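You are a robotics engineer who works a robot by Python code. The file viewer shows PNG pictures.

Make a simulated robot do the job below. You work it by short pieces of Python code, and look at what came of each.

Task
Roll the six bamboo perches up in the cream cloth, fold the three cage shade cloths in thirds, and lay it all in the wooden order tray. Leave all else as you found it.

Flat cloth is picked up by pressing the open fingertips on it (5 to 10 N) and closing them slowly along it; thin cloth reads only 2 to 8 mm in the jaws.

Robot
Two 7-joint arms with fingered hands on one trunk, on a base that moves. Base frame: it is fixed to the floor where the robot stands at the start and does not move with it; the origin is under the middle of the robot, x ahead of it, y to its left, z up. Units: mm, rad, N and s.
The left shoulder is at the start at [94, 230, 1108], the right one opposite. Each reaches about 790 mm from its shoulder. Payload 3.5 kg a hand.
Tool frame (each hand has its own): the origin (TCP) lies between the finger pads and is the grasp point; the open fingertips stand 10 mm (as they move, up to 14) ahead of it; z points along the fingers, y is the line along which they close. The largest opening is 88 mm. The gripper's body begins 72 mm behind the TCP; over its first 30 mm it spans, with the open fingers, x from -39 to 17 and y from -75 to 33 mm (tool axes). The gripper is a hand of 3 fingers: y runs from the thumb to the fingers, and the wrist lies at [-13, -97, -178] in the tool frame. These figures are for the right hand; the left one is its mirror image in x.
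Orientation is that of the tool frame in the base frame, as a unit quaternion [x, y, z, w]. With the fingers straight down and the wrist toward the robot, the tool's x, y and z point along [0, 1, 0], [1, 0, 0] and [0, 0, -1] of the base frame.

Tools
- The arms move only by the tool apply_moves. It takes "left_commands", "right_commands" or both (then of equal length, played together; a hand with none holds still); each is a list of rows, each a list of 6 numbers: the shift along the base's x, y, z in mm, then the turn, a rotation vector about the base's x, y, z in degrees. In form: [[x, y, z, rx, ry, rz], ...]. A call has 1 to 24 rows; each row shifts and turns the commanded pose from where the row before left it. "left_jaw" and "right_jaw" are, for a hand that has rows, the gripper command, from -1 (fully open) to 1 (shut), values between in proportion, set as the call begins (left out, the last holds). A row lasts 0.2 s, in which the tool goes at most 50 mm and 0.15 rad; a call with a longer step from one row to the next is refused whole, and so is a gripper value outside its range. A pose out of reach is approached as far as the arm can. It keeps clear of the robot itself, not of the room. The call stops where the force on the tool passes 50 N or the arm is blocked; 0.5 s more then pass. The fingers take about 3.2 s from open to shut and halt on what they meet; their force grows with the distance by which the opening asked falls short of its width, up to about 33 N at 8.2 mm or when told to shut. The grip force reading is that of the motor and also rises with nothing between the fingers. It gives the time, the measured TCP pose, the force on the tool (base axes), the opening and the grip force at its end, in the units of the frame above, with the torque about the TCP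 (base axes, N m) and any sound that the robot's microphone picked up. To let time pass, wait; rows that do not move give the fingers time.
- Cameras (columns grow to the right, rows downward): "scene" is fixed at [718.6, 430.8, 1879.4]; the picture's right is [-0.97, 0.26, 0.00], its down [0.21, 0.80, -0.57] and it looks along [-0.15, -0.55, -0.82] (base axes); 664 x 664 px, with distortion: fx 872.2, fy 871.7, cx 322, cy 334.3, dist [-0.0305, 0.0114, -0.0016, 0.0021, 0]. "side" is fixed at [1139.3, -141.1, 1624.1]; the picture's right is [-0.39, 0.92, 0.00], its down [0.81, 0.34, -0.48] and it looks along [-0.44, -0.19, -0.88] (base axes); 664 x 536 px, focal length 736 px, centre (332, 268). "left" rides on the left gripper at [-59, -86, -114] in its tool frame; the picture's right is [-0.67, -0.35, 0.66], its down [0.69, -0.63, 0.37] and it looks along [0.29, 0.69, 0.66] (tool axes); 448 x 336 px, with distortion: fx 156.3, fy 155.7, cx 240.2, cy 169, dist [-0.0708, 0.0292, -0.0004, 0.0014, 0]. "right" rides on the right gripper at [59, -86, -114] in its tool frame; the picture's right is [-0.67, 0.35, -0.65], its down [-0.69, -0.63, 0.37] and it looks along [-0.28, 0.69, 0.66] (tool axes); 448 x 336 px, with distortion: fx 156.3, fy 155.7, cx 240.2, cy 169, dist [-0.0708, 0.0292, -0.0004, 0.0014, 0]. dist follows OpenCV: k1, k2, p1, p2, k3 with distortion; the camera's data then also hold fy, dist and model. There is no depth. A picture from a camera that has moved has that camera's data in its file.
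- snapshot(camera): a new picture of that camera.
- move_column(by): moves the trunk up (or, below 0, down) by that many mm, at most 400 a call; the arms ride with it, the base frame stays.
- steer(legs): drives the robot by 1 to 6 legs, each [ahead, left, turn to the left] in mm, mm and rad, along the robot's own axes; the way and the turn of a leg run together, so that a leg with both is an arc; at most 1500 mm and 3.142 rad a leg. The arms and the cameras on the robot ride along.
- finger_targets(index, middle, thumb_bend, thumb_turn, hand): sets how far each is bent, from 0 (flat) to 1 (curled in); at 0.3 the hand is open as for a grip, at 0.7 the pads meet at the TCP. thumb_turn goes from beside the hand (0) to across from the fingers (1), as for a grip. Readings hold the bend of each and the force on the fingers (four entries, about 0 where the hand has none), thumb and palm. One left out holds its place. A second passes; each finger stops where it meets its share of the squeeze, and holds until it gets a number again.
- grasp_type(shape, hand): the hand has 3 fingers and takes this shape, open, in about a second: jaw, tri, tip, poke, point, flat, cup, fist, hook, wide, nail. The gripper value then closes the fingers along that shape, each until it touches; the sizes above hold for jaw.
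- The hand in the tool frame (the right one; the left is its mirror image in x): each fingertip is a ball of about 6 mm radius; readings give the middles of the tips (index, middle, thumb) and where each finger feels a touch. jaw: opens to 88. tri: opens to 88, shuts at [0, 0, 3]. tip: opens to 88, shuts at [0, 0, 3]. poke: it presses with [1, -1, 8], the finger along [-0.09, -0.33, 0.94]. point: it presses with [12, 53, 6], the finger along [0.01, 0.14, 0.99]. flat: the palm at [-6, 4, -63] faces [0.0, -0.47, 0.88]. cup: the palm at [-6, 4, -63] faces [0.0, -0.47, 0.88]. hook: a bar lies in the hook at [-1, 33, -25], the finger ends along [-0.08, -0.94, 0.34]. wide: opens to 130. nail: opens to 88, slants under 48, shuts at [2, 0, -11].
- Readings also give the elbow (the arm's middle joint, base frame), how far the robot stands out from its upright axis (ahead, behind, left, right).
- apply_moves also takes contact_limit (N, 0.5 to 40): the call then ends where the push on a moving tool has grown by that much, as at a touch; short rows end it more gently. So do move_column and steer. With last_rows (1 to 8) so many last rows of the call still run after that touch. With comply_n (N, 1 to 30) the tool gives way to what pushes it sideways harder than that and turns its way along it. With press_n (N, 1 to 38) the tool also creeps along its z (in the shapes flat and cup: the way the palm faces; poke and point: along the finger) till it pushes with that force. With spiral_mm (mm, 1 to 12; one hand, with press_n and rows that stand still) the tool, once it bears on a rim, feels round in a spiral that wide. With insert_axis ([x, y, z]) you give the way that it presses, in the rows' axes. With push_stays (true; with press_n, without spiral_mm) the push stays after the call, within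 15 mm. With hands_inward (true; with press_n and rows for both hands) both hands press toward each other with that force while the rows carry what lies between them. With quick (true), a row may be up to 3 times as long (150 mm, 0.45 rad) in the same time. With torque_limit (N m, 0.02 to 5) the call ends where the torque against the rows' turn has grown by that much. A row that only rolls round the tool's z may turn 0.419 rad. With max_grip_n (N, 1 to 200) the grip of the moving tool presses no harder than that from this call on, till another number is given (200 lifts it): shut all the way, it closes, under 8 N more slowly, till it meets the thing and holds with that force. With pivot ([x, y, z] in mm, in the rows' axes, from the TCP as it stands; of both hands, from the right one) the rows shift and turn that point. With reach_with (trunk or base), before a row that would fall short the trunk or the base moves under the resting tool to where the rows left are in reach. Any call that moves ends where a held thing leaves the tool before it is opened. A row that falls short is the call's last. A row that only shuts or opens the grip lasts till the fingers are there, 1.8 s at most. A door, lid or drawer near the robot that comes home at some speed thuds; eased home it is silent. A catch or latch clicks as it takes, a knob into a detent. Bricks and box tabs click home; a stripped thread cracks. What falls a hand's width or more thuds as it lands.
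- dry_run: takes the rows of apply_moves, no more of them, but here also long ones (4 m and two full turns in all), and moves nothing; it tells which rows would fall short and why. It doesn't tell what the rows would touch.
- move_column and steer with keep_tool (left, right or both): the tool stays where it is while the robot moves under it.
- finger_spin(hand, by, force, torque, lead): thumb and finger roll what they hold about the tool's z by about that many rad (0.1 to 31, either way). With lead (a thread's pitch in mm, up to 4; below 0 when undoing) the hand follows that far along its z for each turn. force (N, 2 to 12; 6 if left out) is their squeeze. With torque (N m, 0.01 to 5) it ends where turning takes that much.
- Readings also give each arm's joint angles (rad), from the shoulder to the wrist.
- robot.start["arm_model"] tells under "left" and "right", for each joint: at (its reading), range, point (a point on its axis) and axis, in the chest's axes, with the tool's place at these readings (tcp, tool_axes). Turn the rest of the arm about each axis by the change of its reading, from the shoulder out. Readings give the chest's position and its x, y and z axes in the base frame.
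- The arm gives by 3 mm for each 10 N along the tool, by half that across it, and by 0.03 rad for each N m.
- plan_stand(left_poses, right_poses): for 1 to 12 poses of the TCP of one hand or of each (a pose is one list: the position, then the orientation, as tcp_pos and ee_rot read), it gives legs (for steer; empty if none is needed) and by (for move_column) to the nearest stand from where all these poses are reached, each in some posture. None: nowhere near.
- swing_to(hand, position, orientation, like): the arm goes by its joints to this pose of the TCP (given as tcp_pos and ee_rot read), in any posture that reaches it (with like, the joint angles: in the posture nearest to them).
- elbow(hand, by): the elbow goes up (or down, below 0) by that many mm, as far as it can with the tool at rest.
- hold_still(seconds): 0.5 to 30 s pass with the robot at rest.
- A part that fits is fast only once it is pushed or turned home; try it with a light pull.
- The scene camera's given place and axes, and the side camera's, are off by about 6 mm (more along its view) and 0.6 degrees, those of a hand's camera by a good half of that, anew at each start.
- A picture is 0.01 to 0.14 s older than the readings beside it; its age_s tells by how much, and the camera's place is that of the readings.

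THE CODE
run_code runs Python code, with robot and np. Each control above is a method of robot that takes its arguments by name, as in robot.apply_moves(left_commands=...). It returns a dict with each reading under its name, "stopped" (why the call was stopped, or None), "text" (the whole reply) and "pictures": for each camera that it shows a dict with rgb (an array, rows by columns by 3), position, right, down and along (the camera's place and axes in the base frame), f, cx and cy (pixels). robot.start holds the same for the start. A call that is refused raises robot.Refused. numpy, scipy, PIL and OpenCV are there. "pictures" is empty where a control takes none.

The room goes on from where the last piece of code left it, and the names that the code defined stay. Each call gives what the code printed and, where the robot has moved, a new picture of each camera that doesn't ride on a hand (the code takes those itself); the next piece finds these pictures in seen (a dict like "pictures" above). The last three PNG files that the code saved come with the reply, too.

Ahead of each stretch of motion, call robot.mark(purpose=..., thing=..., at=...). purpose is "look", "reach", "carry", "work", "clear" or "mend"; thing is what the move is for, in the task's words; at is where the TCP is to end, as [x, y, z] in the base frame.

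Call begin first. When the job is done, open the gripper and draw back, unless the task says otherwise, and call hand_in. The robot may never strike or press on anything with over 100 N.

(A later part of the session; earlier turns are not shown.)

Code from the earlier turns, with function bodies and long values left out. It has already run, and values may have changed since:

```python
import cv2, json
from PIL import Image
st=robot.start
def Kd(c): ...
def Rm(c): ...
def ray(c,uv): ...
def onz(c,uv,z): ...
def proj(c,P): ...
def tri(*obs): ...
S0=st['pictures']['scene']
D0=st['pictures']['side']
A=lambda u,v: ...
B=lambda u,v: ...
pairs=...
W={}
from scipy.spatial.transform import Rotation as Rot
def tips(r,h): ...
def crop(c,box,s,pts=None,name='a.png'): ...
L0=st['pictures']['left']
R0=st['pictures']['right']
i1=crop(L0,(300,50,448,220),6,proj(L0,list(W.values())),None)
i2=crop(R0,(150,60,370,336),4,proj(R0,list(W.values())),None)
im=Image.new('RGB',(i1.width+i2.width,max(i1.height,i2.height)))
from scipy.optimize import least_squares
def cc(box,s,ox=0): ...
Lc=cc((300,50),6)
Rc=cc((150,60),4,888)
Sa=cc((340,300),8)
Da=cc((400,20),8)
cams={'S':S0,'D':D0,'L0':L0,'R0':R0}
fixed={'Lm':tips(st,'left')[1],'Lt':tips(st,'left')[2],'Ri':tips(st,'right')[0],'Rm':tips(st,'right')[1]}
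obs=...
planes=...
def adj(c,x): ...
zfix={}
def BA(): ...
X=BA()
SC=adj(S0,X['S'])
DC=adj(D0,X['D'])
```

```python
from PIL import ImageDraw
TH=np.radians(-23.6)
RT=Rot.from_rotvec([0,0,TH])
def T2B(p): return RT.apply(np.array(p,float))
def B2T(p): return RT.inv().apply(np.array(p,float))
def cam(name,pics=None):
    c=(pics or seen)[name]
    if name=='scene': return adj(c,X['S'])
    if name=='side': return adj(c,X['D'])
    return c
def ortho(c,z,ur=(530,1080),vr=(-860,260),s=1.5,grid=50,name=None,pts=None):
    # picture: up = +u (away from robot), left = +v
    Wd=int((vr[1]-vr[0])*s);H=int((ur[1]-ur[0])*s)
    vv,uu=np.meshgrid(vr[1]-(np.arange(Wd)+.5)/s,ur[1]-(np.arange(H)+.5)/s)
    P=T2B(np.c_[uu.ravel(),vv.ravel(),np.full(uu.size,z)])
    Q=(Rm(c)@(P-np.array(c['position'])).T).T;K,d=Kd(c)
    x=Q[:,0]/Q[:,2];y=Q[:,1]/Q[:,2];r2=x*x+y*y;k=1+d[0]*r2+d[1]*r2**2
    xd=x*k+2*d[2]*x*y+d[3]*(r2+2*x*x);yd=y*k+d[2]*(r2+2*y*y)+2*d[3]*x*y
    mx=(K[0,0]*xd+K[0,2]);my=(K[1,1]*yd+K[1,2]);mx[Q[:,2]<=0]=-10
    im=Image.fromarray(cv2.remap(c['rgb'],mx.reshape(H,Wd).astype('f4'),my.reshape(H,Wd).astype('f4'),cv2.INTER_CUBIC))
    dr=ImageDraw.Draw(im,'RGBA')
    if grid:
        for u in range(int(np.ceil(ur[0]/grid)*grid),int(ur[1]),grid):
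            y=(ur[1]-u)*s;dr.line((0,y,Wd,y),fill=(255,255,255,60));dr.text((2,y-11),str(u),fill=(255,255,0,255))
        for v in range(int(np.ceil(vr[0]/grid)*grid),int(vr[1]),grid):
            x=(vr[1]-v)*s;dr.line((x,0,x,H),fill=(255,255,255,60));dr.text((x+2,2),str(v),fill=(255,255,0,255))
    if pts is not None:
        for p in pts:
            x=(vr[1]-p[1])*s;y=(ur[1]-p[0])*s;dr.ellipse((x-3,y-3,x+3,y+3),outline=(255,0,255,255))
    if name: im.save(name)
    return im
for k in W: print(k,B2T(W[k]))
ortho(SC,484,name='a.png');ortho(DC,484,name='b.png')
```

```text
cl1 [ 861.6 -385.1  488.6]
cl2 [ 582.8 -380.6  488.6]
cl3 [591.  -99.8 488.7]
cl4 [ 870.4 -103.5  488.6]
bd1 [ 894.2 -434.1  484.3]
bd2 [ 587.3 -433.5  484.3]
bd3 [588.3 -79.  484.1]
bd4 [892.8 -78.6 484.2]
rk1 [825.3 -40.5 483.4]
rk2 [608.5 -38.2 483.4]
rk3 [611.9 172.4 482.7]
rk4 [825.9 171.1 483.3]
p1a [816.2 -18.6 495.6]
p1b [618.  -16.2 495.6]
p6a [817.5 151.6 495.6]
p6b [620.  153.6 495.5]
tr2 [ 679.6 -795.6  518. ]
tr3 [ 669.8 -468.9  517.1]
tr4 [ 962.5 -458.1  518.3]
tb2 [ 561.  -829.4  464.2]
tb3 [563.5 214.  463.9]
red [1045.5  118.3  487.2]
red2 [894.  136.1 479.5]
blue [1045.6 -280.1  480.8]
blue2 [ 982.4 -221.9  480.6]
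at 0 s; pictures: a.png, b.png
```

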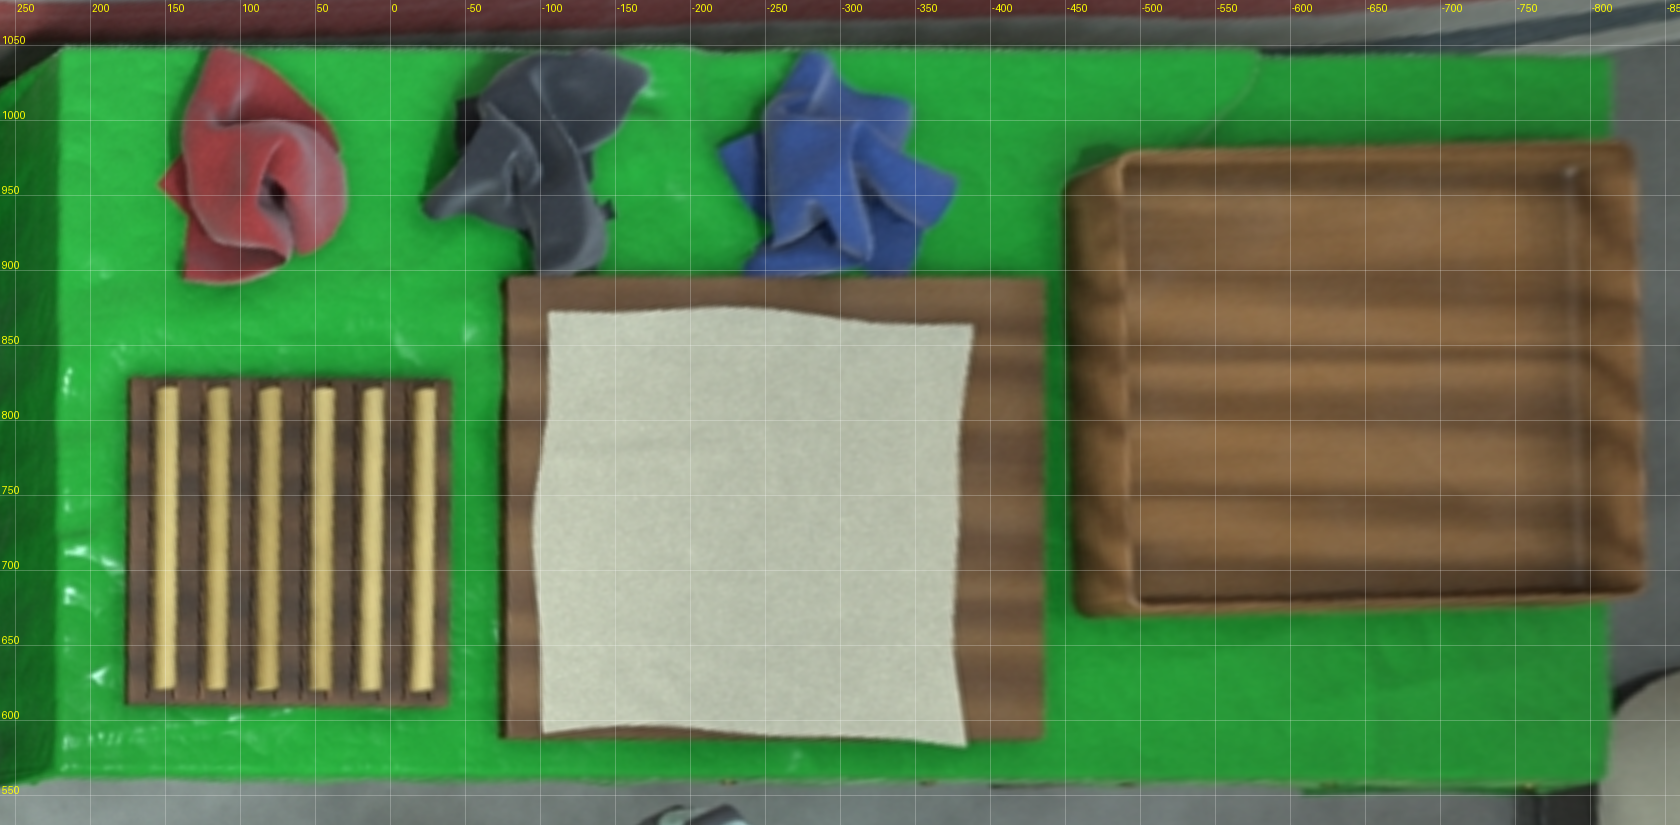

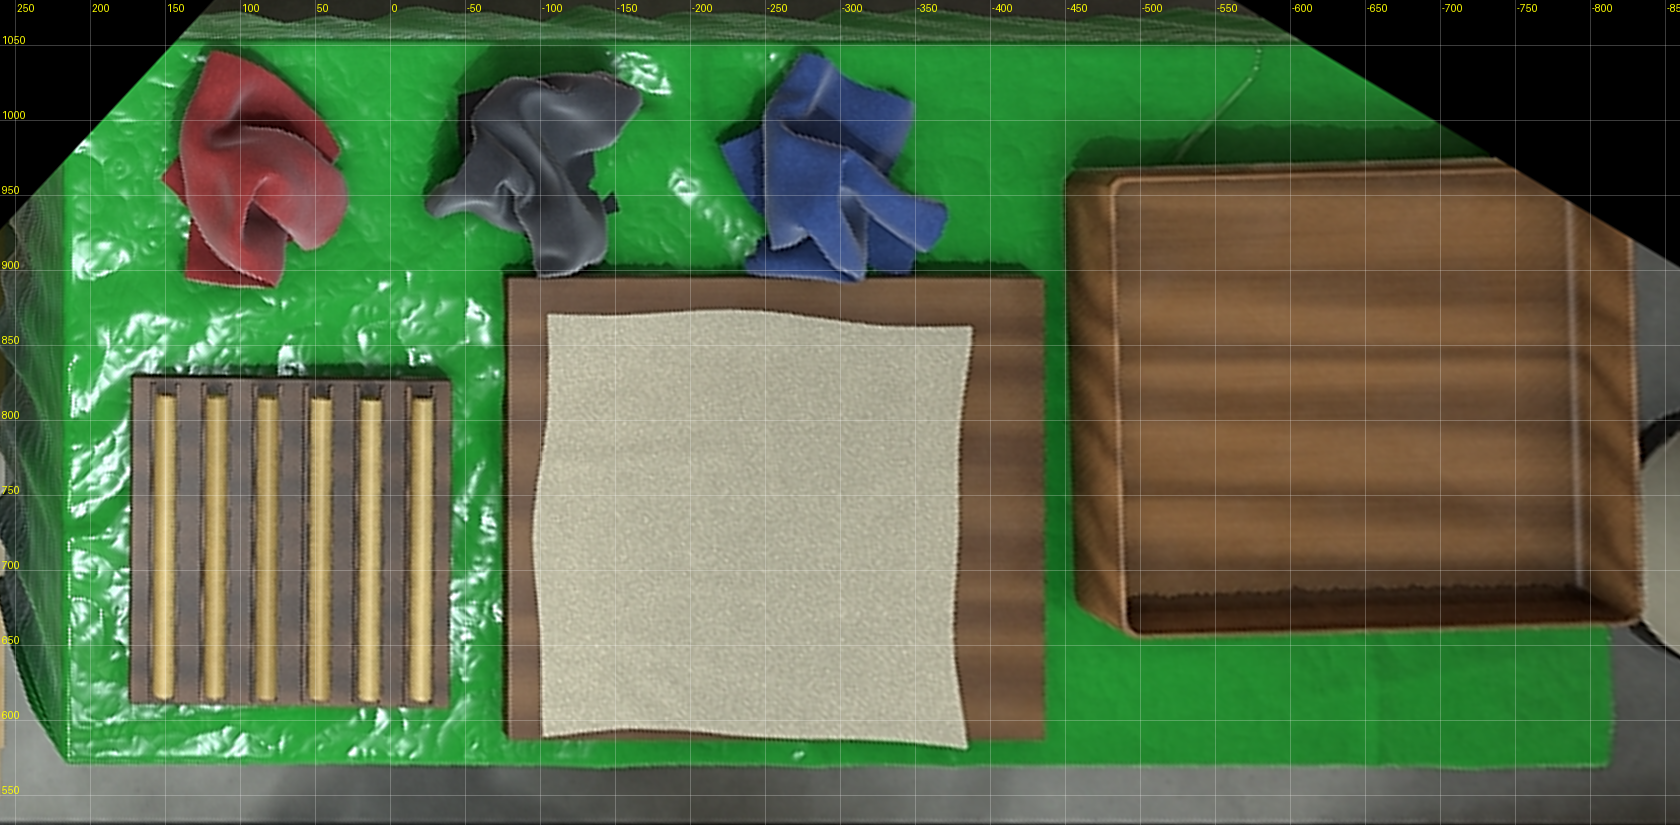

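```python
import time
# tool orientation in table axes: yaw (deg, 0 = fingers' closing line along +u, wrist toward robot), pitch (+ = top goes toward +y_tool side), roll
R_NOM=Rot.from_matrix(np.array([[0,1,0],[1,0,0],[0,0,-1.]]).T)
def ORI(yaw=0,pitch=0,roll=0):
    return RT*Rot.from_euler('z',yaw,degrees=True)*Rot.from_euler('y',pitch,degrees=True)*Rot.from_euler('x',roll,degrees=True)*R_NOM
def pose(p,*o): return list(T2B(p))+list(ORI(*o).as_quat())
print(ORI(23.6).as_quat(), ORI(23.6,30).as_matrix().round(2).tolist())
Lp=[pose((718,153,490),-90),pose((718,-17,490),-90),pose((680,-240,495),0),pose((600,-150,488),0),pose((860,-150,488),0),pose((1000,110,490),0),pose((1000,-95,490),0)]
Rp=[pose((600,-330,488),0),pose((860,-330,488),0),pose((1020,-290,490),0),pose((900,-700,490),0)]
print(robot.plan_stand(left_poses=Lp,right_poses=Rp))
print(robot.plan_stand(left_poses=Lp[:5],right_poses=Rp[:2]))
# base outline & tarp
for uv in [(463,262),(618,318),(477,228),(600,287)]:
    print(uv,onz(DC,uv,0),onz(DC,uv,200))
for uv in [(185,68),(176,120),(30,590)]:
    print(uv,B2T(onz(SC,uv,0)))
for uv in [(0,315),(198,533)]:
    print(uv,B2T(onz(DC,uv,0)),B2T(onz(DC,uv,200)),B2T(onz(DC,uv,400)))
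print('table2',tri((SC,(399,653)),(DC,(611,346))), B2T(tri((SC,(399,653)),(DC,(611,346)))[0]))
```

```text
[0.7 0.7 0.  0. ] [[0.0, 0.87, -0.5], [1.0, 0.0, 0.0], [0.0, -0.5, -0.87]]
{'stopped': None, 'text': 'legs: None\nby: None', 'legs': None, 'by': None, 'pictures': {}}
{'stopped': None, 'text': 'legs: None\nby: None', 'legs': None, 'by': None, 'pictures': {}}
(463, 262) [ 185.1 -187.1    0. ] [ 302.5 -181.5  200. ]
(618, 318) [182.  207.4   0. ] [299.8 164.4 200. ]
(477, 228) [  75.1 -186.     0. ] [ 206.1 -180.6  200. ]
(600, 287) [116.4 147.2   0. ] [242.3 111.6 200. ]
(185, 68) [ 1266.8 -1576.      0. ]
(176, 120) [ 1236.9 -1328.2     0. ]
(30, 590) [1204.4  171.3    0. ]
(0, 315) [1175.8 -761.1    0. ] [1166.7 -627.4  200. ] [1157.5 -493.6  400. ]
(198, 533) [1135.8  -38.3    0. ] [1131.6    6.6  200. ] [1127.3   51.4  400. ]
table2 (array([502.9, 111.8, 448.3]), [0.47750115102459123, 0.4775011510246275]) [416.1 303.8 448.3]
at 0 s; pictures: scene, side
```

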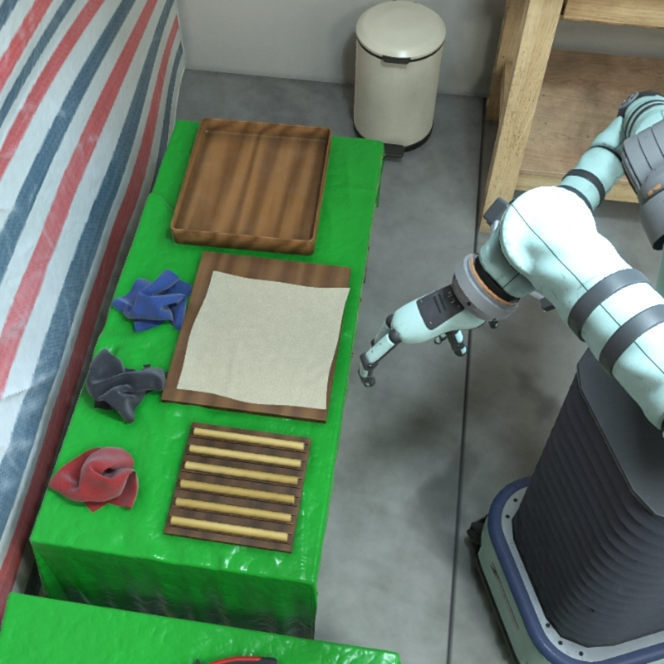

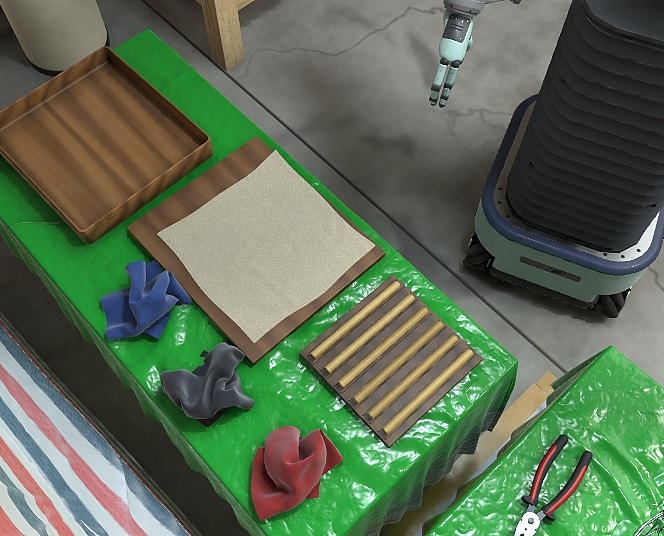

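```python
for i,p in enumerate(Lp):
    t=time.time();r=robot.plan_stand(left_poses=[p]);print('L',i,B2T(p[:3]),r['legs'],r['by'],round(time.time()-t,1))
for i,p in enumerate(Rp):
    r=robot.plan_stand(right_poses=[p]);print('R',i,B2T(p[:3]),r['legs'],r['by'])
r=robot.plan_stand(left_poses=Lp[2:5],right_poses=Rp[:2]);print(r['text'])
r=robot.dry_run(right_commands=[[200,-100,-200,0,0,-23.6]]);print(r['text'])
r=robot.dry_run(right_commands=[[300,-200,-200,0,0,-23.6]]);print(r['text'])
```

```text
L 0 [718. 153. 490.] [[225.0, -150.0, 0.0], [0.0, 0.0, -0.262]] -100.0 0.5
L 1 [718. -17. 490.] [[225.0, -225.0, 0.0], [0.0, 0.0, -0.262]] -100.0 0.5
L 2 [ 680. -240.  495.] [[150.0, -375.0, 0.0]] -100.0 0.5
L 3 [ 600. -150.  488.] [[150.0, -225.0, 0.0]] -100.0 0.4
L 4 [ 860. -150.  488.] [[150.0, -450.0, 0.0], [0.0, 0.0, -0.262]] -100.0 0.5
L 5 [1000.  110.  490.] [[225.0, -225.0, 0.0], [0.0, 0.0, -1.047]] -100.0 0.5
L 6 [1000.  -95.  490.] [[225.0, -225.0, 0.0], [0.0, 0.0, -1.047]] -100.0 0.5
R 0 [ 600. -330.  488.] [] -100.0
R 1 [ 860. -330.  488.] [[150.0, -150.0, 0.0]] -100.0
R 2 [1020. -290.  490.] [[225.0, -300.0, 0.0]] -100.0
R 3 [ 900. -700.  490.] [[150.0, -450.0, 0.0]] -100.0
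legs: None
by: None
every row is in reach
right fingertips at the last pose, as now bent (base frame): [[517.0, -415.0, 489.0], [512.0, -428.0, 488.0], [424.0, -380.0, 490.0]]
right hand would fall short: row 1 (row 1: the arm is stretched; short by 22.0 mm and 0.017 rad; the last pose is in reach with the trunk moved by -100.0 mm; with reach_with the robot looks for a place from which the rows are in reach)
right fingertips at the last pose, as now bent (base frame): [[617.0, -515.0, 489.0], [612.0, -528.0, 488.0], [524.0, -480.0, 490.0]]
at 0 s; pictures: scene, side
```

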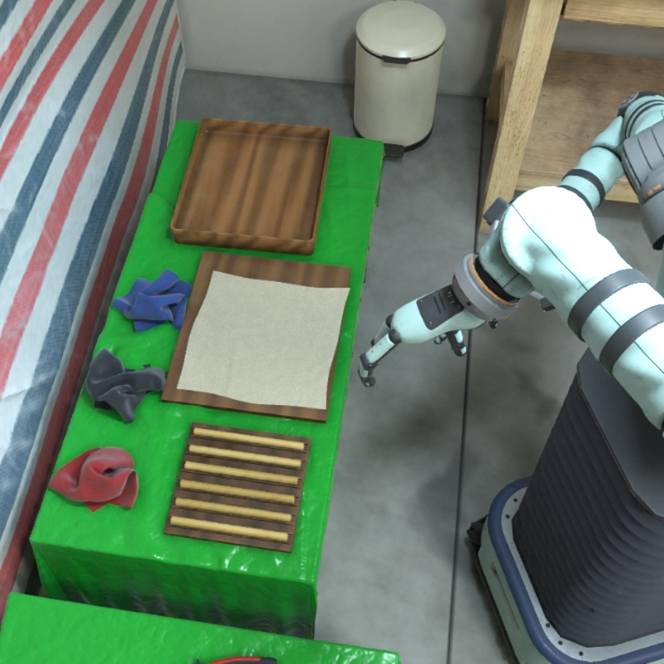

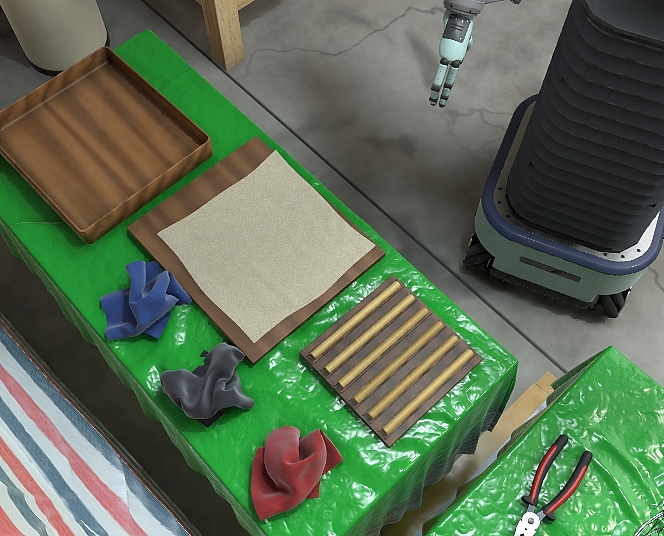

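```python
AM={h:{k:np.array(v,float) for k,v in st['arm_model'][h].items()} for h in('left','right')}
def rotm(a,t):
    a=a/np.linalg.norm(a);K=np.array([[0,-a[2],a[1]],[a[2],0,-a[0]],[-a[1],a[0],0]]);return np.eye(3)+np.sin(t)*K+(1-np.cos(t))*K@K
def fk(h,q):
    m=AM[h];R=np.eye(3);t=np.zeros(3);ax=[];pt=[]
    for i in range(7):
        ax.append(R@m['axis'][i]);pt.append(R@m['point'][i]+t)
        Ri=rotm(m['axis'][i],q[i]-m['at'][i]);ti=m['point'][i]-Ri@m['point'][i]
        t=R@ti+t;R=R@Ri
    return R@m['tcp']+t,R@m['tool_axes'].T,np.array(ax),np.array(pt)
def ik(h,p,R,q0,it=80,mar=.06):
    q=np.array(q0,float);lo=AM[h]['range'][:,0]+mar;hi=AM[h]['range'][:,1]-mar
    for _ in range(it):
        t,Rc,ax,pt=fk(h,q);e=np.r_[(p-t)/300,Rot.from_matrix(R@Rc.T).as_rotvec()]
        if np.linalg.norm(e)<1e-3:break
        J=np.vstack([np.cross(ax,t-pt).T/300,ax.T]);w=np.ones(7)
        for _2 in range(2):
            Jw=J*w;dq=w*(Jw.T@np.linalg.solve(Jw@Jw.T+1e-3*np.eye(6),e))
            w[((q<=lo)&(dq<0))|((q>=hi)&(dq>0))]=0
        q=np.clip(q+dq*min(1,.3/max(1e-9,abs(dq).max())),lo,hi)
    return q,np.linalg.norm(e[:3])*300,np.degrees(np.linalg.norm(e[3:]))
for h in AM:
    m=AM[h];print(h,[round(np.linalg.norm(m['point'][i+1]-m['point'][i])) for i in range(6)],np.linalg.norm(m['point'][3]-m['point'][1]),np.linalg.norm(m['point'][5]-m['point'][3]))
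    t,R,ax,pt=fk(h,np.zeros(7));print(t,R.round(2).tolist());print(ax.round(2).tolist());print(pt)
    print('wrist pts in tool',(R.T@(pt[4:]-t).T).T,(R.T@ax[4:].T).T.round(2).tolist())
# chest for a stand (table axes), trunk lowered by dz
def chest(u,v,hd=0,dz=-166,tilt=12.7,fwd=39):
    Rb=RT*Rot.from_euler('z',hd,degrees=True)
    return T2B((u,v,0))+Rb.apply([fwd,0,1085+dz]),(Rb*Rot.from_euler('y',tilt,degrees=True)).as_matrix()
QN={'right':np.array([.3,.6,-.2,1.5,.4,-.5,1.]),'left':None}
def reach(h,ch,p,o,n=6,seed=0):
    rg=np.random.default_rng(seed);c,Rc=ch;best=None
    for k in range(n):
        q0=rg.uniform(AM[h]['range'][:,0],AM[h]['range'][:,1])*.6;q0[3]=1.2
        q,e,a=ik(h,Rc.T@(T2B(p)-c),Rc.T@ORI(*o).as_matrix(),q0)
        if best is None or e+a*5<best[1]+best[2]*5: best=(q,e,a)
        if e<1 and a<.5:break
    return best
ch=chest(290,-230)
for h,p,o in [('left',(718,153,490),(-90,)),('left',(718,-17,490),(-90,)),('left',(860,-150,488),(0,)),('left',(600,-150,488),(0,)),('left',(1000,110,490),(0,)),('left',(1000,-95,490),(0,)),('right',(1020,-290,490),(0,)),('right',(900,-700,490),(0,)),('left',(900,-520,490),(0,)),('left',(720,-520,490),(0,))]:
    q,e,a=reach(h,ch,p,o);print(h,p,o,q.round(2).tolist(),round(e),round(a))
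```

```text
left [67, 90, 213, 96, 194, 55] 302.5762218020445 287.3050643479853
[   9.7  228.  -786.9] [[0.0, 0.8, -0.6], [1.0, -0.0, -0.0], [-0.0, -0.6, -0.8]]
[[0.0, -0.96, -0.29], [1.0, -0.0, 0.0], [-0.0, 0.0, 1.0], [-0.0, -1.0, 0.0], [-0.0, 0.0, 1.0], [-0.0, -0.87, 0.5], [-0.0, 0.0, 1.0]]
[[  37.3  174.2    0.6]
 [  37.3  241.6    0.6]
 [  37.5  241.4  -89.8]
 [  66.9  241.2 -300.5]
 [  38.3  241.1 -392.1]
 [  38.8  240.9 -586.5]
 [  38.9  240.8 -641.5]]
wrist pts in tool [[  12.7 -214.  -333. ]
 [  12.7  -96.9 -177.8]
 [  12.7  -63.8 -133.9]] [[-0.0, -0.6, -0.8], [-0.87, -0.3, -0.4], [0.0, -0.6, -0.8]]
right [67, 90, 213, 96, 194, 55] 302.5361796545993 287.21150742962925
[   9.5 -227.3 -786.2] [[0.0, 0.8, -0.6], [1.0, -0.0, -0.0], [-0.0, -0.6, -0.8]]
[[-0.0, -0.96, 0.3], [-1.0, 0.0, -0.0], [0.0, -0.0, -1.0], [-0.0, -1.0, 0.0], [0.0, -0.0, -1.0], [0.0, -0.87, -0.5], [0.0, -0.0, -1.0]]
[[  37.2 -171.8    1. ]
 [  37.3 -239.2    1.1]
 [  37.5 -239.2  -89.2]
 [  66.9 -239.4 -300. ]
 [  38.2 -239.5 -391.5]
 [  38.7 -239.8 -585.8]
 [  38.8 -239.9 -640.8]]
wrist pts in tool [[ -12.6 -213.9 -333. ]
 [ -12.7  -96.9 -177.8]
 [ -12.7  -63.8 -133.9]] [[-0.0, 0.6, 0.8], [-0.87, 0.3, 0.4], [0.0, 0.6, 0.8]]
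left (718, 153, 490) (-90,) [1.43, 1.27, -2.22, 1.37, -0.27, 0.87, 0.58] 0 0
left (718, -17, 490) (-90,) [1.65, 1.0, -2.35, 1.68, 0.15, 0.38, 0.71] 0 0
left (860, -150, 488) (0,) [0.57, -0.33, 0.12, 1.43, -0.06, -1.27, 0.46] 0 0
left (600, -150, 488) (0,) [1.03, 0.64, -1.77, 2.22, 2.48, 2.06, -1.83] 0 0
left (1000, 110, 490) (0,) [1.39, 0.6, -2.11, 0.43, 2.6, -0.36, -0.06] 0 0
left (1000, -95, 490) (0,) [1.59, 0.23, -2.51, 0.53, 2.12, -0.35, 0.96] 0 0
right (1020, -290, 490) (0,) [1.33, 0.15, -1.15, 0.39, 0.87, -0.77, 1.06] 24 2
right (900, -700, 490) (0,) [1.16, 1.13, -1.63, 0.97, 1.93, -0.25, 0.08] 0 0
left (900, -520, 490) (0,) [1.5, -0.34, -1.51, 0.36, 0.95, -0.99, 1.72] 104 7
left (720, -520, 490) (0,) [1.16, -0.34, -1.28, 0.9, 2.8, 1.55, -2.01] 53 6
at 0 s; pictures: none, as the robot has not moved
```

```python
def show(r,hs=('left','right')):
    if r.get('stopped'): print('STOPPED:',r['stopped'])
    for h in hs:
        R=(RT.inv()*Rot.from_quat(r[h+'_ee_rot'])*R_NOM.inv()).as_euler('ZYX',degrees=True)
        print(h[0].upper(),'T',B2T(r[h+'_tcp_pos']),'ypr',R,'F',B2T(r[h+'_force']),'w',r[h+'_gripper_width'],'g',r[h+'_grip_force'],'ff',r[h+'_finger forces'])
    print('t',r['clock'])
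robot.mark(purpose='reach',thing='bamboo perches',at=list(T2B((718,-17,560))))
last=robot.move_column(by=-150)
print(last['text'])
```

```text
clock: 2.4
left_tcp_pos: [497.2, -9.1, 985.1]
left_ee_rot: [0.707, 0.707, 0.001, 0.001]
left_force: [0.7, 0.7, 0.3]
left_torque: [-0.15, 0.11, -0.17]
left_gripper_width: 87.6
left_grip_force: 0.0
left_shape: jaw
left_bend: [0.3, 0.3, 0.3, 0.97]
left_finger forces: [0.0, 0.0, 0.1, 0.0, 0.0, 0.0]
left_fingertips: [[-4.5, 49.0, 1.4], [8.8, 50.7, 3.3], [0.3, -50.5, 0.8]]
left_joint angles: [2.911, 0.892, -1.545, 1.84, -1.953, 1.859, -2.197]
left_elbow: [363.0, 290.0, 1144.0]
right_tcp_pos: [238.9, -300.6, 473.7]
right_ee_rot: [0.701, 0.703, -0.082, -0.083]
right_force: [2.4, -1.0, 0.3]
right_torque: [0.14, 0.1, -0.15]
right_gripper_width: 87.6
right_grip_force: 0.0
right_shape: jaw
right_bend: [0.3, 0.3, 0.3, 0.97]
right_finger forces: [0.0, 0.0, 0.0, 0.0, 0.0, 0.1]
right_fingertips: [[5.8, 49.3, 0.9], [-9.2, 50.9, 2.6], [0.0, -49.7, 1.2]]
right_joint angles: [-0.534, 0.787, -0.117, 2.505, 0.41, -1.1, 0.963]
right_elbow: [-48.0, -444.0, 778.0]
trunk travel left (down, up): [-16.0, 438.0]
robot x, y, heading: [-0.8, -1.3, -0.001]
stands out: [560.0, 250.0, 340.0, 520.0]
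chest position: [116.9, -0.9, 905.2]
chest axes: [[0.8766, 0.0005, -0.4813], [0.0, 1.0, 0.0009], [0.4813, -0.0008, 0.8766]]
the right hand was carried 32.0 mm aside
at 2 s; pictures: scene, side
```

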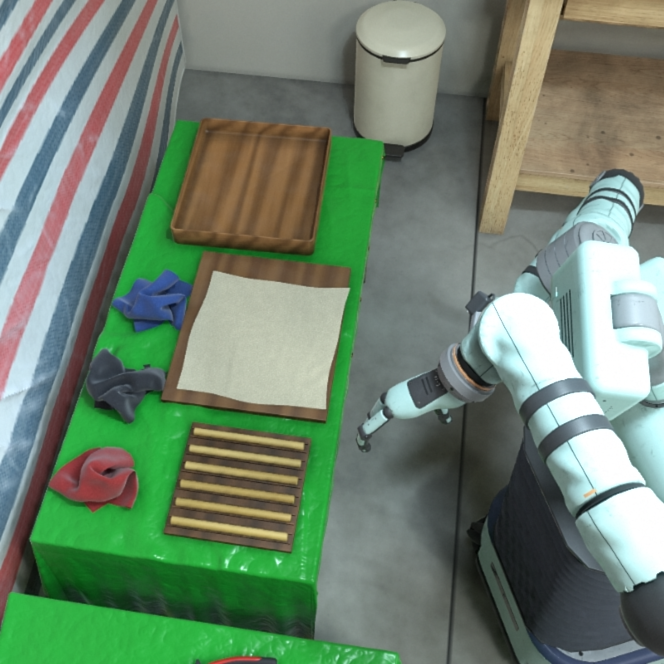

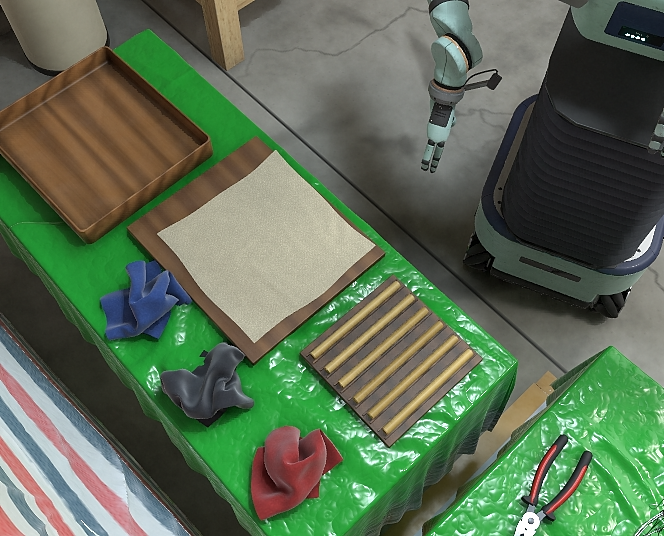

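```python
def chest(u,v,hd=0):
    Rb=RT*Rot.from_euler('z',hd,degrees=True)
    return T2B((u,v,0))+Rb.apply([117.7,0,905.2]),(Rb*Rot.from_euler('y',28.8,degrees=True)).as_matrix()
def chest_now(r): return np.array(r['chest position']),np.array(r['chest axes']).T
def sols(h,ch,p,o,n=30):
    rg=np.random.default_rng(1);c,Rc=ch;out={1:[],-1:[]}
    for k in range(n):
        q0=rg.uniform(AM[h]['range'][:,0],AM[h]['range'][:,1])*.7;q0[3]=1.2;q0[0]=1;q0[1]=.6;q0[2]=rg.uniform(-1.8,0)
        q,e,a=ik(h,Rc.T@(T2B(p)-c),Rc.T@ORI(*o).as_matrix(),q0,it=40)
        if e<1 and a<.5:
            m=min((q-AM[h]['range'][:,0]).min(),(AM[h]['range'][:,1]-q).min());out[1 if q[5]>0 else -1].append((m,q))
    return {k:(max(v,key=lambda x:x[0]) if v else None) for k,v in out.items()}
c,Rc=chest_now(last);print(Rc@fk('left',last['left_joint angles'])[0]+c,last['left_tcp_pos'])
for u0 in(230,270):
  ch=chest(u0,-230);print('u0',u0)
  for h,p,o in [('left',(718,153,490),(-90,)),('left',(718,-17,490),(-90,)),('left',(720,-242,496),(0,)),('left',(600,-155,488),(0,)),('left',(600,-155,488),(0,-30)),('left',(780,-155,488),(0,40)),('left',(870,-155,488),(0,30)),('left',(1000,110,490),(0,)),('left',(1000,-95,490),(0,)),('right',(600,-330,488),(0,-30)),('right',(870,-330,488),(0,30)),('right',(1020,-290,490),(0,-15))]:
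    s=sols(h,ch,p,o,10);print(h[0],p,o,*[(k,None if v is None else (round(v[0],2),v[1].round(1).tolist())) for k,v in s.items()])
print('bench leg',B2T(onz(SC,(487,234),0)),B2T(onz(SC,(505,233),0)),'bin',B2T(onz(SC,(395,157),0)))
```

```text
[495.4  -7.3 987.6] [497.2, -9.1, 985.1]
u0 230
l (718, 153, 490) (-90,) (1, (np.float64(1.01), [0.6, 1.3, -0.4, 1.5, -1.6, 1.4, 1.1])) (-1, (np.float64(0.7), [0.5, 1.0, -0.1, 1.5, 2.2, -1.7, -1.0]))
l (718, -17, 490) (-90,) (1, (np.float64(0.7), [0.7, 1.0, -0.5, 1.8, -2.0, 1.3, 1.7])) (-1, (np.float64(0.71), [0.6, 0.7, -0.2, 1.8, 1.8, -1.7, -0.6]))
l (720, -242, 496) (0,) (1, (np.float64(0.35), [0.9, 0.3, -0.9, 1.9, 2.3, 2.0, -2.7])) (-1, (np.float64(0.63), [0.8, 0.2, -0.9, 1.9, 0.4, -2.0, 1.7]))
l (600, -155, 488) (0,) (1, (np.float64(0.2), [0.5, 0.5, -1.0, 2.3, 2.1, 2.0, -2.6])) (-1, (np.float64(0.23), [-0.0, -0.0, -0.6, 2.3, -0.1, -1.5, 0.9]))
l (600, -155, 488) (0, -30) (1, (np.float64(0.37), [0.4, 0.6, -1.3, 2.1, 1.5, 1.7, -2.2])) (-1, (np.float64(0.38), [0.1, 0.4, -1.0, 2.1, -0.9, -1.3, 1.7]))
l (780, -155, 488) (0, 40) (1, (np.float64(0.68), [1.8, 0.7, -1.8, 1.4, -1.9, 1.2, -2.3])) (-1, (np.float64(1.08), [1.6, 0.7, -1.4, 1.4, 1.7, -1.5, 1.5]))
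l (870, -155, 488) (0, 30) (1, (np.float64(0.55), [1.9, 0.6, -1.8, 1.1, -1.9, 1.1, -2.5])) (-1, (np.float64(0.98), [1.6, 0.6, -1.3, 1.1, 1.6, -1.4, 1.3]))
l (1000, 110, 490) (0,) (1, (np.float64(0.34), [1.7, 0.9, -1.8, 0.9, -1.7, 0.4, -2.7])) (-1, (np.float64(0.81), [1.2, 0.8, -0.6, 0.8, 1.1, -0.9, 0.5]))
l (1000, -95, 490) (0,) (1, (np.float64(0.61), [1.8, 0.6, -2.0, 0.9, -2.2, 0.6, -2.0])) (-1, (np.float64(0.88), [1.6, 0.6, -1.3, 0.9, 1.0, -0.9, 1.2]))
r (600, -330, 488) (0, -30) (1, (np.float64(0.32), [0.4, 0.7, -1.2, 2.2, 1.5, 1.7, -2.1])) (-1, (np.float64(0.34), [0.0, 0.5, -0.9, 2.2, -0.9, -1.2, 1.7]))
r (870, -330, 488) (0, 30) (1, (np.float64(0.54), [1.8, 0.6, -1.8, 1.1, -1.9, 1.1, -2.5])) (-1, (np.float64(1.06), [1.6, 0.7, -1.4, 1.1, 1.6, -1.4, 1.3]))
r (1020, -290, 490) (0, -15) (1, (np.float64(0.21), [1.9, 0.3, -2.2, 0.8, -2.6, 0.6, -1.3])) (-1, (np.float64(0.77), [1.6, 0.4, -1.5, 0.8, 0.6, -0.8, 1.7]))
u0 270
l (718, 153, 490) (-90,) (1, (np.float64(0.88), [0.4, 1.3, -0.2, 1.6, -1.7, 1.4, 1.2])) (-1, (np.float64(0.71), [0.3, 1.1, 0.0, 1.6, 2.2, -1.6, -1.1]))
l (718, -17, 490) (-90,) (1, (np.float64(0.56), [0.6, 1.1, -0.5, 2.0, -2.0, 1.2, 1.8])) (-1, (np.float64(0.57), [0.5, 0.7, -0.2, 1.9, 1.8, -1.7, -0.6]))
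l (720, -242, 496) (0,) (1, (np.float64(0.28), [0.8, 0.3, -1.0, 2.0, 2.2, 2.1, -2.7])) (-1, (np.float64(0.54), [0.7, 0.2, -0.9, 2.0, 0.4, -2.0, 1.7]))
l (600, -155, 488) (0,) (1, (np.float64(0.16), [0.4, 0.5, -1.1, 2.4, 2.0, 2.0, -2.7])) (-1, (np.float64(0.18), [-0.1, 0.1, -0.7, 2.3, -0.3, -1.5, 1.0]))
l (600, -155, 488) (0, -30) (1, (np.float64(0.36), [0.3, 0.6, -1.3, 2.2, 1.4, 1.7, -2.2])) (-1, (np.float64(0.37), [0.0, 0.4, -1.1, 2.1, -1.0, -1.3, 1.8]))
l (780, -155, 488) (0, 40) (1, (np.float64(0.75), [1.7, 0.7, -1.7, 1.6, -2.1, 1.3, -2.2])) (-1, (np.float64(0.92), [1.5, 0.7, -1.3, 1.6, 1.7, -1.6, 1.7]))
l (870, -155, 488) (0, 30) (1, (np.float64(0.71), [1.9, 0.7, -1.9, 1.3, -2.0, 1.1, -2.2])) (-1, (np.float64(1.06), [1.5, 0.7, -1.3, 1.3, 1.5, -1.5, 1.5]))
l (1000, 110, 490) (0,) (1, (np.float64(0.58), [1.8, 1.1, -2.0, 1.2, -2.2, 0.3, -2.1])) (-1, (np.float64(1.11), [1.0, 0.8, -0.4, 1.1, 0.9, -1.0, 0.6]))
l (1000, -95, 490) (0,) (1, (np.float64(0.41), [1.9, 0.7, -2.0, 1.2, -2.5, 0.7, -1.7])) (-1, (np.float64(1.09), [1.4, 0.7, -1.2, 1.2, 0.9, -1.1, 1.4]))
r (600, -330, 488) (0, -30) (1, (np.float64(0.32), [0.3, 0.7, -1.3, 2.2, 1.4, 1.7, -2.1])) (-1, (np.float64(0.33), [-0.0, 0.5, -1.0, 2.2, -1.0, -1.3, 1.8]))
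r (870, -330, 488) (0, 30) (1, (np.float64(0.7), [1.9, 0.7, -1.9, 1.4, -2.0, 1.0, -2.3])) (-1, (np.float64(1.13), [1.5, 0.7, -1.3, 1.4, 1.6, -1.4, 1.5]))
r (1020, -290, 490) (0, -15) (1, (np.float64(0.06), [1.2, 0.4, -0.7, 1.1, 2.8, 1.1, -2.4])) (-1, (np.float64(0.92), [1.5, 0.5, -1.4, 1.1, 0.5, -1.0, 1.8]))
bench leg [ 255.4 -994.3    0. ] [  205.1 -1005.3     0. ] bin [  541.8 -1261.8     0. ]
at 2 s; pictures: none, as the robot has not moved
```

```python
from scipy.spatial.transform import Slerp
def cur(h,r=None):
    r=r or last; return np.array(r[h+'_tcp_pos'],float),Rot.from_quat(r[h+'_ee_rot'])
def rows_from(p0,R0,P,Rs):
    out=[]
    for p,R in zip(P,Rs):
        out.append(list(map(float,np.r_[p-p0,np.degrees((R*R0.inv()).as_rotvec())])));p0,R0=p,R
    return out
p,R=cur('right');pt=np.array([410,-300,630.]);Rt=R_NOM
n=6;s=np.arange(1,n+1)/n
rows=rows_from(p,R,[p+(pt-p)*k for k in s],Slerp([0,1],Rot.concatenate([R,Rt]))(s))
robot.mark(purpose='reach',thing='bamboo perches',at=list(T2B((718,-17,560))))
last=robot.apply_moves(right_commands=rows);show(last)
def leg_to(u,v,hd=0):
    x,y,th=last['robot x, y, heading'];g=T2B((u,v,0));dth=TH+np.radians(hd)-th
    d=Rot.from_euler('z',-th-dth/2).apply([g[0]-x,g[1]-y,0])/np.sinc(dth/2/np.pi)
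    return [float(d[0]),float(d[1]),float(dth)]
if not last['stopped']:
    print(leg_to(210,-230))
    last=robot.steer(legs=[leg_to(210,-230)]);print(last['text']);show(last)
    print(B2T(last['robot x, y, heading'][:2]+[0]))
```

```text
L T [461.1 191.6 983.4] ypr [23.6  0.   0. ] F [-0.4  0.6  0.8] w 87.6 g 0.0 ff [0.0, 0.1, 0.1, 0.0, 0.0, 0.1]
R T [ 346.3 -177.3  477.6] ypr [23.8 12.7  0.1] F [0.4 0.4 0.3] w 87.6 g 0.0 ff [0.1, 0.0, 0.1, 0.1, 0.0, 0.0]
t 3.6
[160.20538432951327, -268.473180851522, -0.4108977034706618]
clock: 6.1
left_tcp_pos: [553.2, -506.3, 982.2]
left_ee_rot: [0.838, 0.546, -0.001, -0.001]
left_force: [-1.1, 0.0, 0.6]
left_torque: [0.01, 0.04, 0.04]
left_gripper_width: 87.6
left_grip_force: 0.0
left_shape: jaw
left_bend: [0.3, 0.3, 0.3, 0.97]
left_finger forces: [0.0, 0.0, 0.0, 0.0, 0.1, 0.0]
left_fingertips: [[-4.5, 49.0, 1.4], [8.8, 50.7, 3.3], [0.3, -50.5, 0.8]]
left_joint angles: [2.908, 0.89, -1.546, 1.84, -1.953, 1.857, -2.197]
left_elbow: [550.0, -178.0, 1143.0]
right_tcp_pos: [204.0, -671.3, 477.0]
right_ee_rot: [0.832, 0.544, -0.059, -0.093]
right_force: [0.6, -3.0, 1.1]
right_torque: [0.32, 0.17, -0.01]
right_gripper_width: 87.6
right_grip_force: 0.1
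right_shape: jaw
right_bend: [0.3, 0.3, 0.3, 0.97]
right_finger forces: [0.0, 0.0, 0.0, 0.1, 0.1, 0.0]
right_fingertips: [[5.8, 49.3, 0.9], [-9.2, 50.9, 2.6], [0.0, -49.7, 1.2]]
right_joint angles: [-0.536, 0.534, 0.002, 2.513, 0.553, -1.168, 0.668]
right_elbow: [-128.0, -617.0, 749.0]
trunk travel left (down, up): [-17.0, 438.0]
robot x, y, heading: [98.3, -298.5, -0.418]
stands out: [560.0, 260.0, 340.0, 460.0]
chest position: [207.6, -345.1, 904.7]
chest axes: [[0.8016, -0.3521, -0.4831], [0.403, 0.9152, 0.0016], [0.4416, -0.1959, 0.8756]]
L T [ 709.6 -242.5  982.2] ypr [-0.2  0.2 -0. ] F [-1.  -0.4  0.6] w 87.6 g 0.0 ff [0.0, 0.0, 0.0, 0.0, 0.1, 0.0]
R T [ 455.7 -533.5  477. ] ypr [-0.  12.6  0.2] F [ 1.8 -2.5  1.1] w 87.6 g 0.1 ff [0.0, 0.0, 0.0, 0.1, 0.1, 0.0]
t 6.1
[ 209.6 -234.2    0. ]
at 6 s; pictures: scene, side
```

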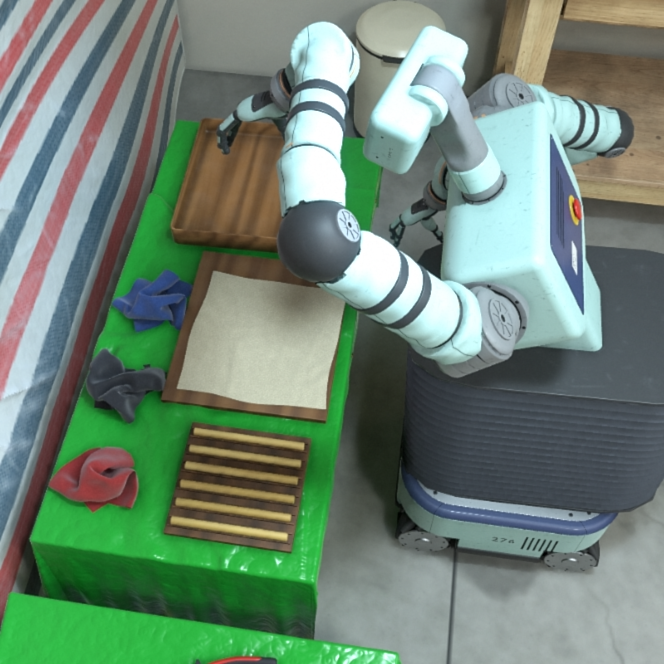

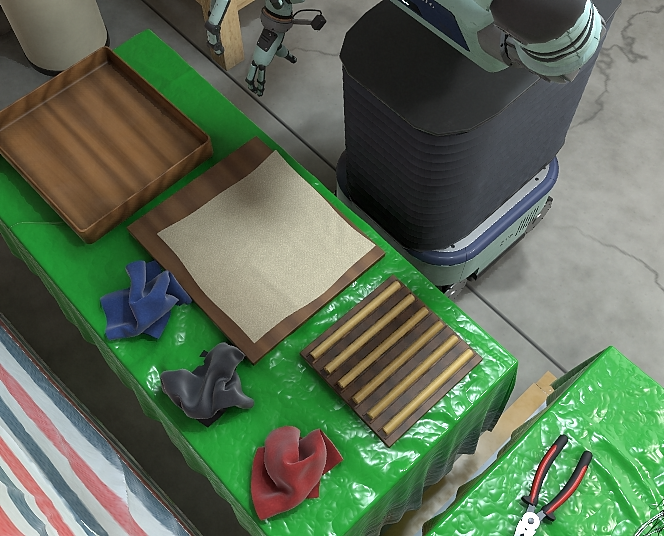

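```python
def show(r,hs=('left','right')):
    if r.get('stopped'): print('STOPPED:',r['stopped'])
    for l in r['text'].split('\n'):
        k=l.split(':')[0]
        if k not in r or k in('sound',): print('  >>',l)
    for h in hs:
        R=(RT.inv()*Rot.from_quat(r[h+'_ee_rot'])*R_NOM.inv()).as_euler('ZYX',degrees=True)
        print(h[0].upper(),'T',B2T(r[h+'_tcp_pos']),'ypr',R,'F',B2T(r[h+'_force']),'w',r[h+'_gripper_width'],'g',r[h+'_grip_force'],'ff',r[h+'_finger forces'])
    print('t',r['clock'])
def snap(n):
    c=robot.snapshot(camera=n)['pictures'][n]
    return cam(n,{n:c})
def avg(n,k=4):
    cs=[snap(n) for _ in range(k)];c=dict(cs[0]);c['rgb']=np.mean([x['rgb'] for x in cs],0).round().astype('u1');return c
def side_by(ims,name):
    im=Image.new('RGB',(sum(i.width for i in ims),max(i.height for i in ims)));x=0
    for i in ims: im.paste(i,(x,0));x+=i.width
    im.save(name)
t=time.time();D1=avg('side');S1=avg('scene');L1=avg('left',2);R1=avg('right',2);print(time.time()-t)
side_by([ortho(c,491,(590,850),(-60,190),3.4,grid=25) for c in(S1,D1)],'a.png')
side_by([crop(c,(0,0,448,336),2,proj(c,list(W.values())),None) for c in(L1,R1)],'b.png')
for c in(S1,D1):
    im=np.array(ortho(c,491,(680,760),(-60,190),4,grid=0)).astype(float).mean(0)
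    y=im[:,1];v=190-(np.arange(len(y))+.5)/4;m=y>(np.percentile(y,85)+np.percentile(y,25))/2-8;m&=im[:,0]>im[:,1]
    e=np.where(np.diff(m.astype(int)))[0];ed=v[e];print(ed)
```

```text
7.0154736042022705
[159.4 144.1 124.4 110.9  90.1  77.4  54.9  42.4  21.9   8.6 -12.4 -26.4]
[172.6 162.4 159.9 144.6 129.9 129.4 123.9 111.4  89.9  78.4  54.9  44.4  21.6   9.1 -12.4 -25.4]
at 6 s; pictures: a.png, b.png
```

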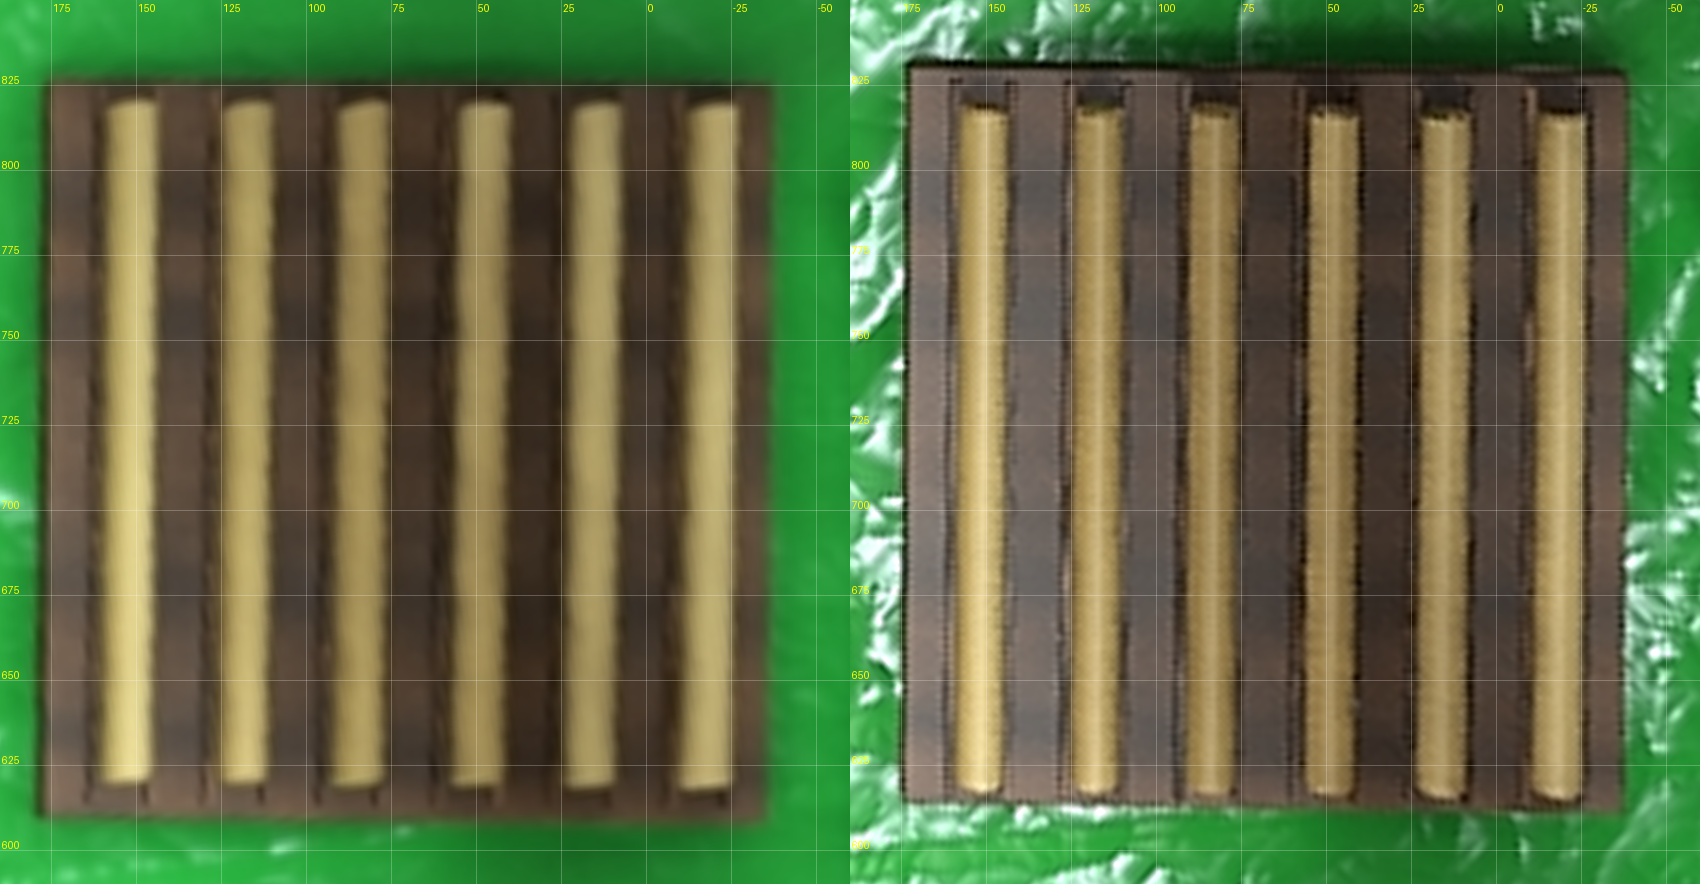

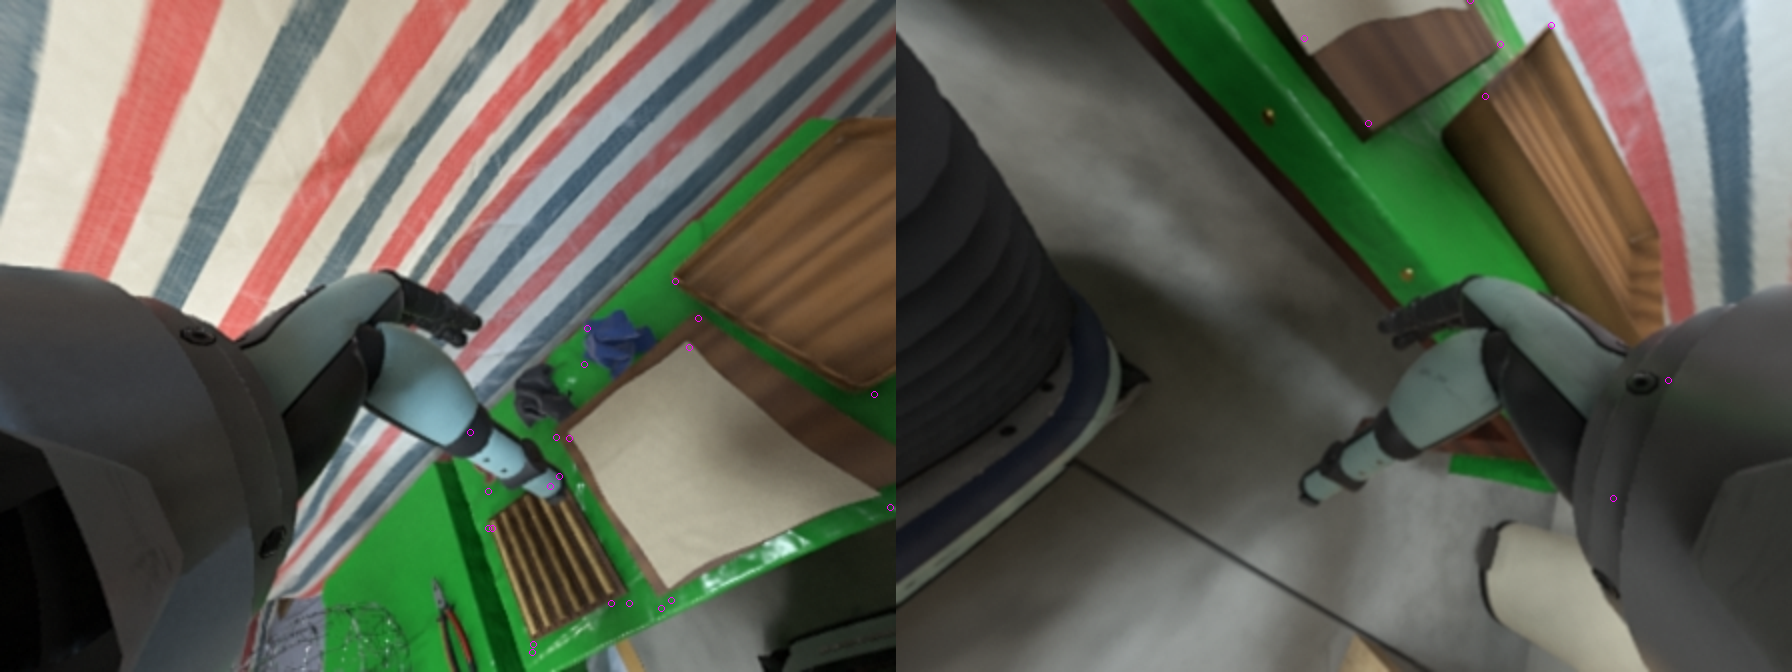

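```python
crop(L1,(230,130,448,336),6,None,'a.png');crop(R1,(180,0,360,110),8,None,'b.png')
side_by([crop(S1,(200,100,260,170),8,proj(S1,tips(last,'left')),None),crop(D1,(190,0,320,110),7,np.vstack([proj(D1,tips(last,h)) for h in('left','right')]),None)],'c.png')
st1=last
```

```text
at 6 s; pictures: a.png, b.png, c.png
```

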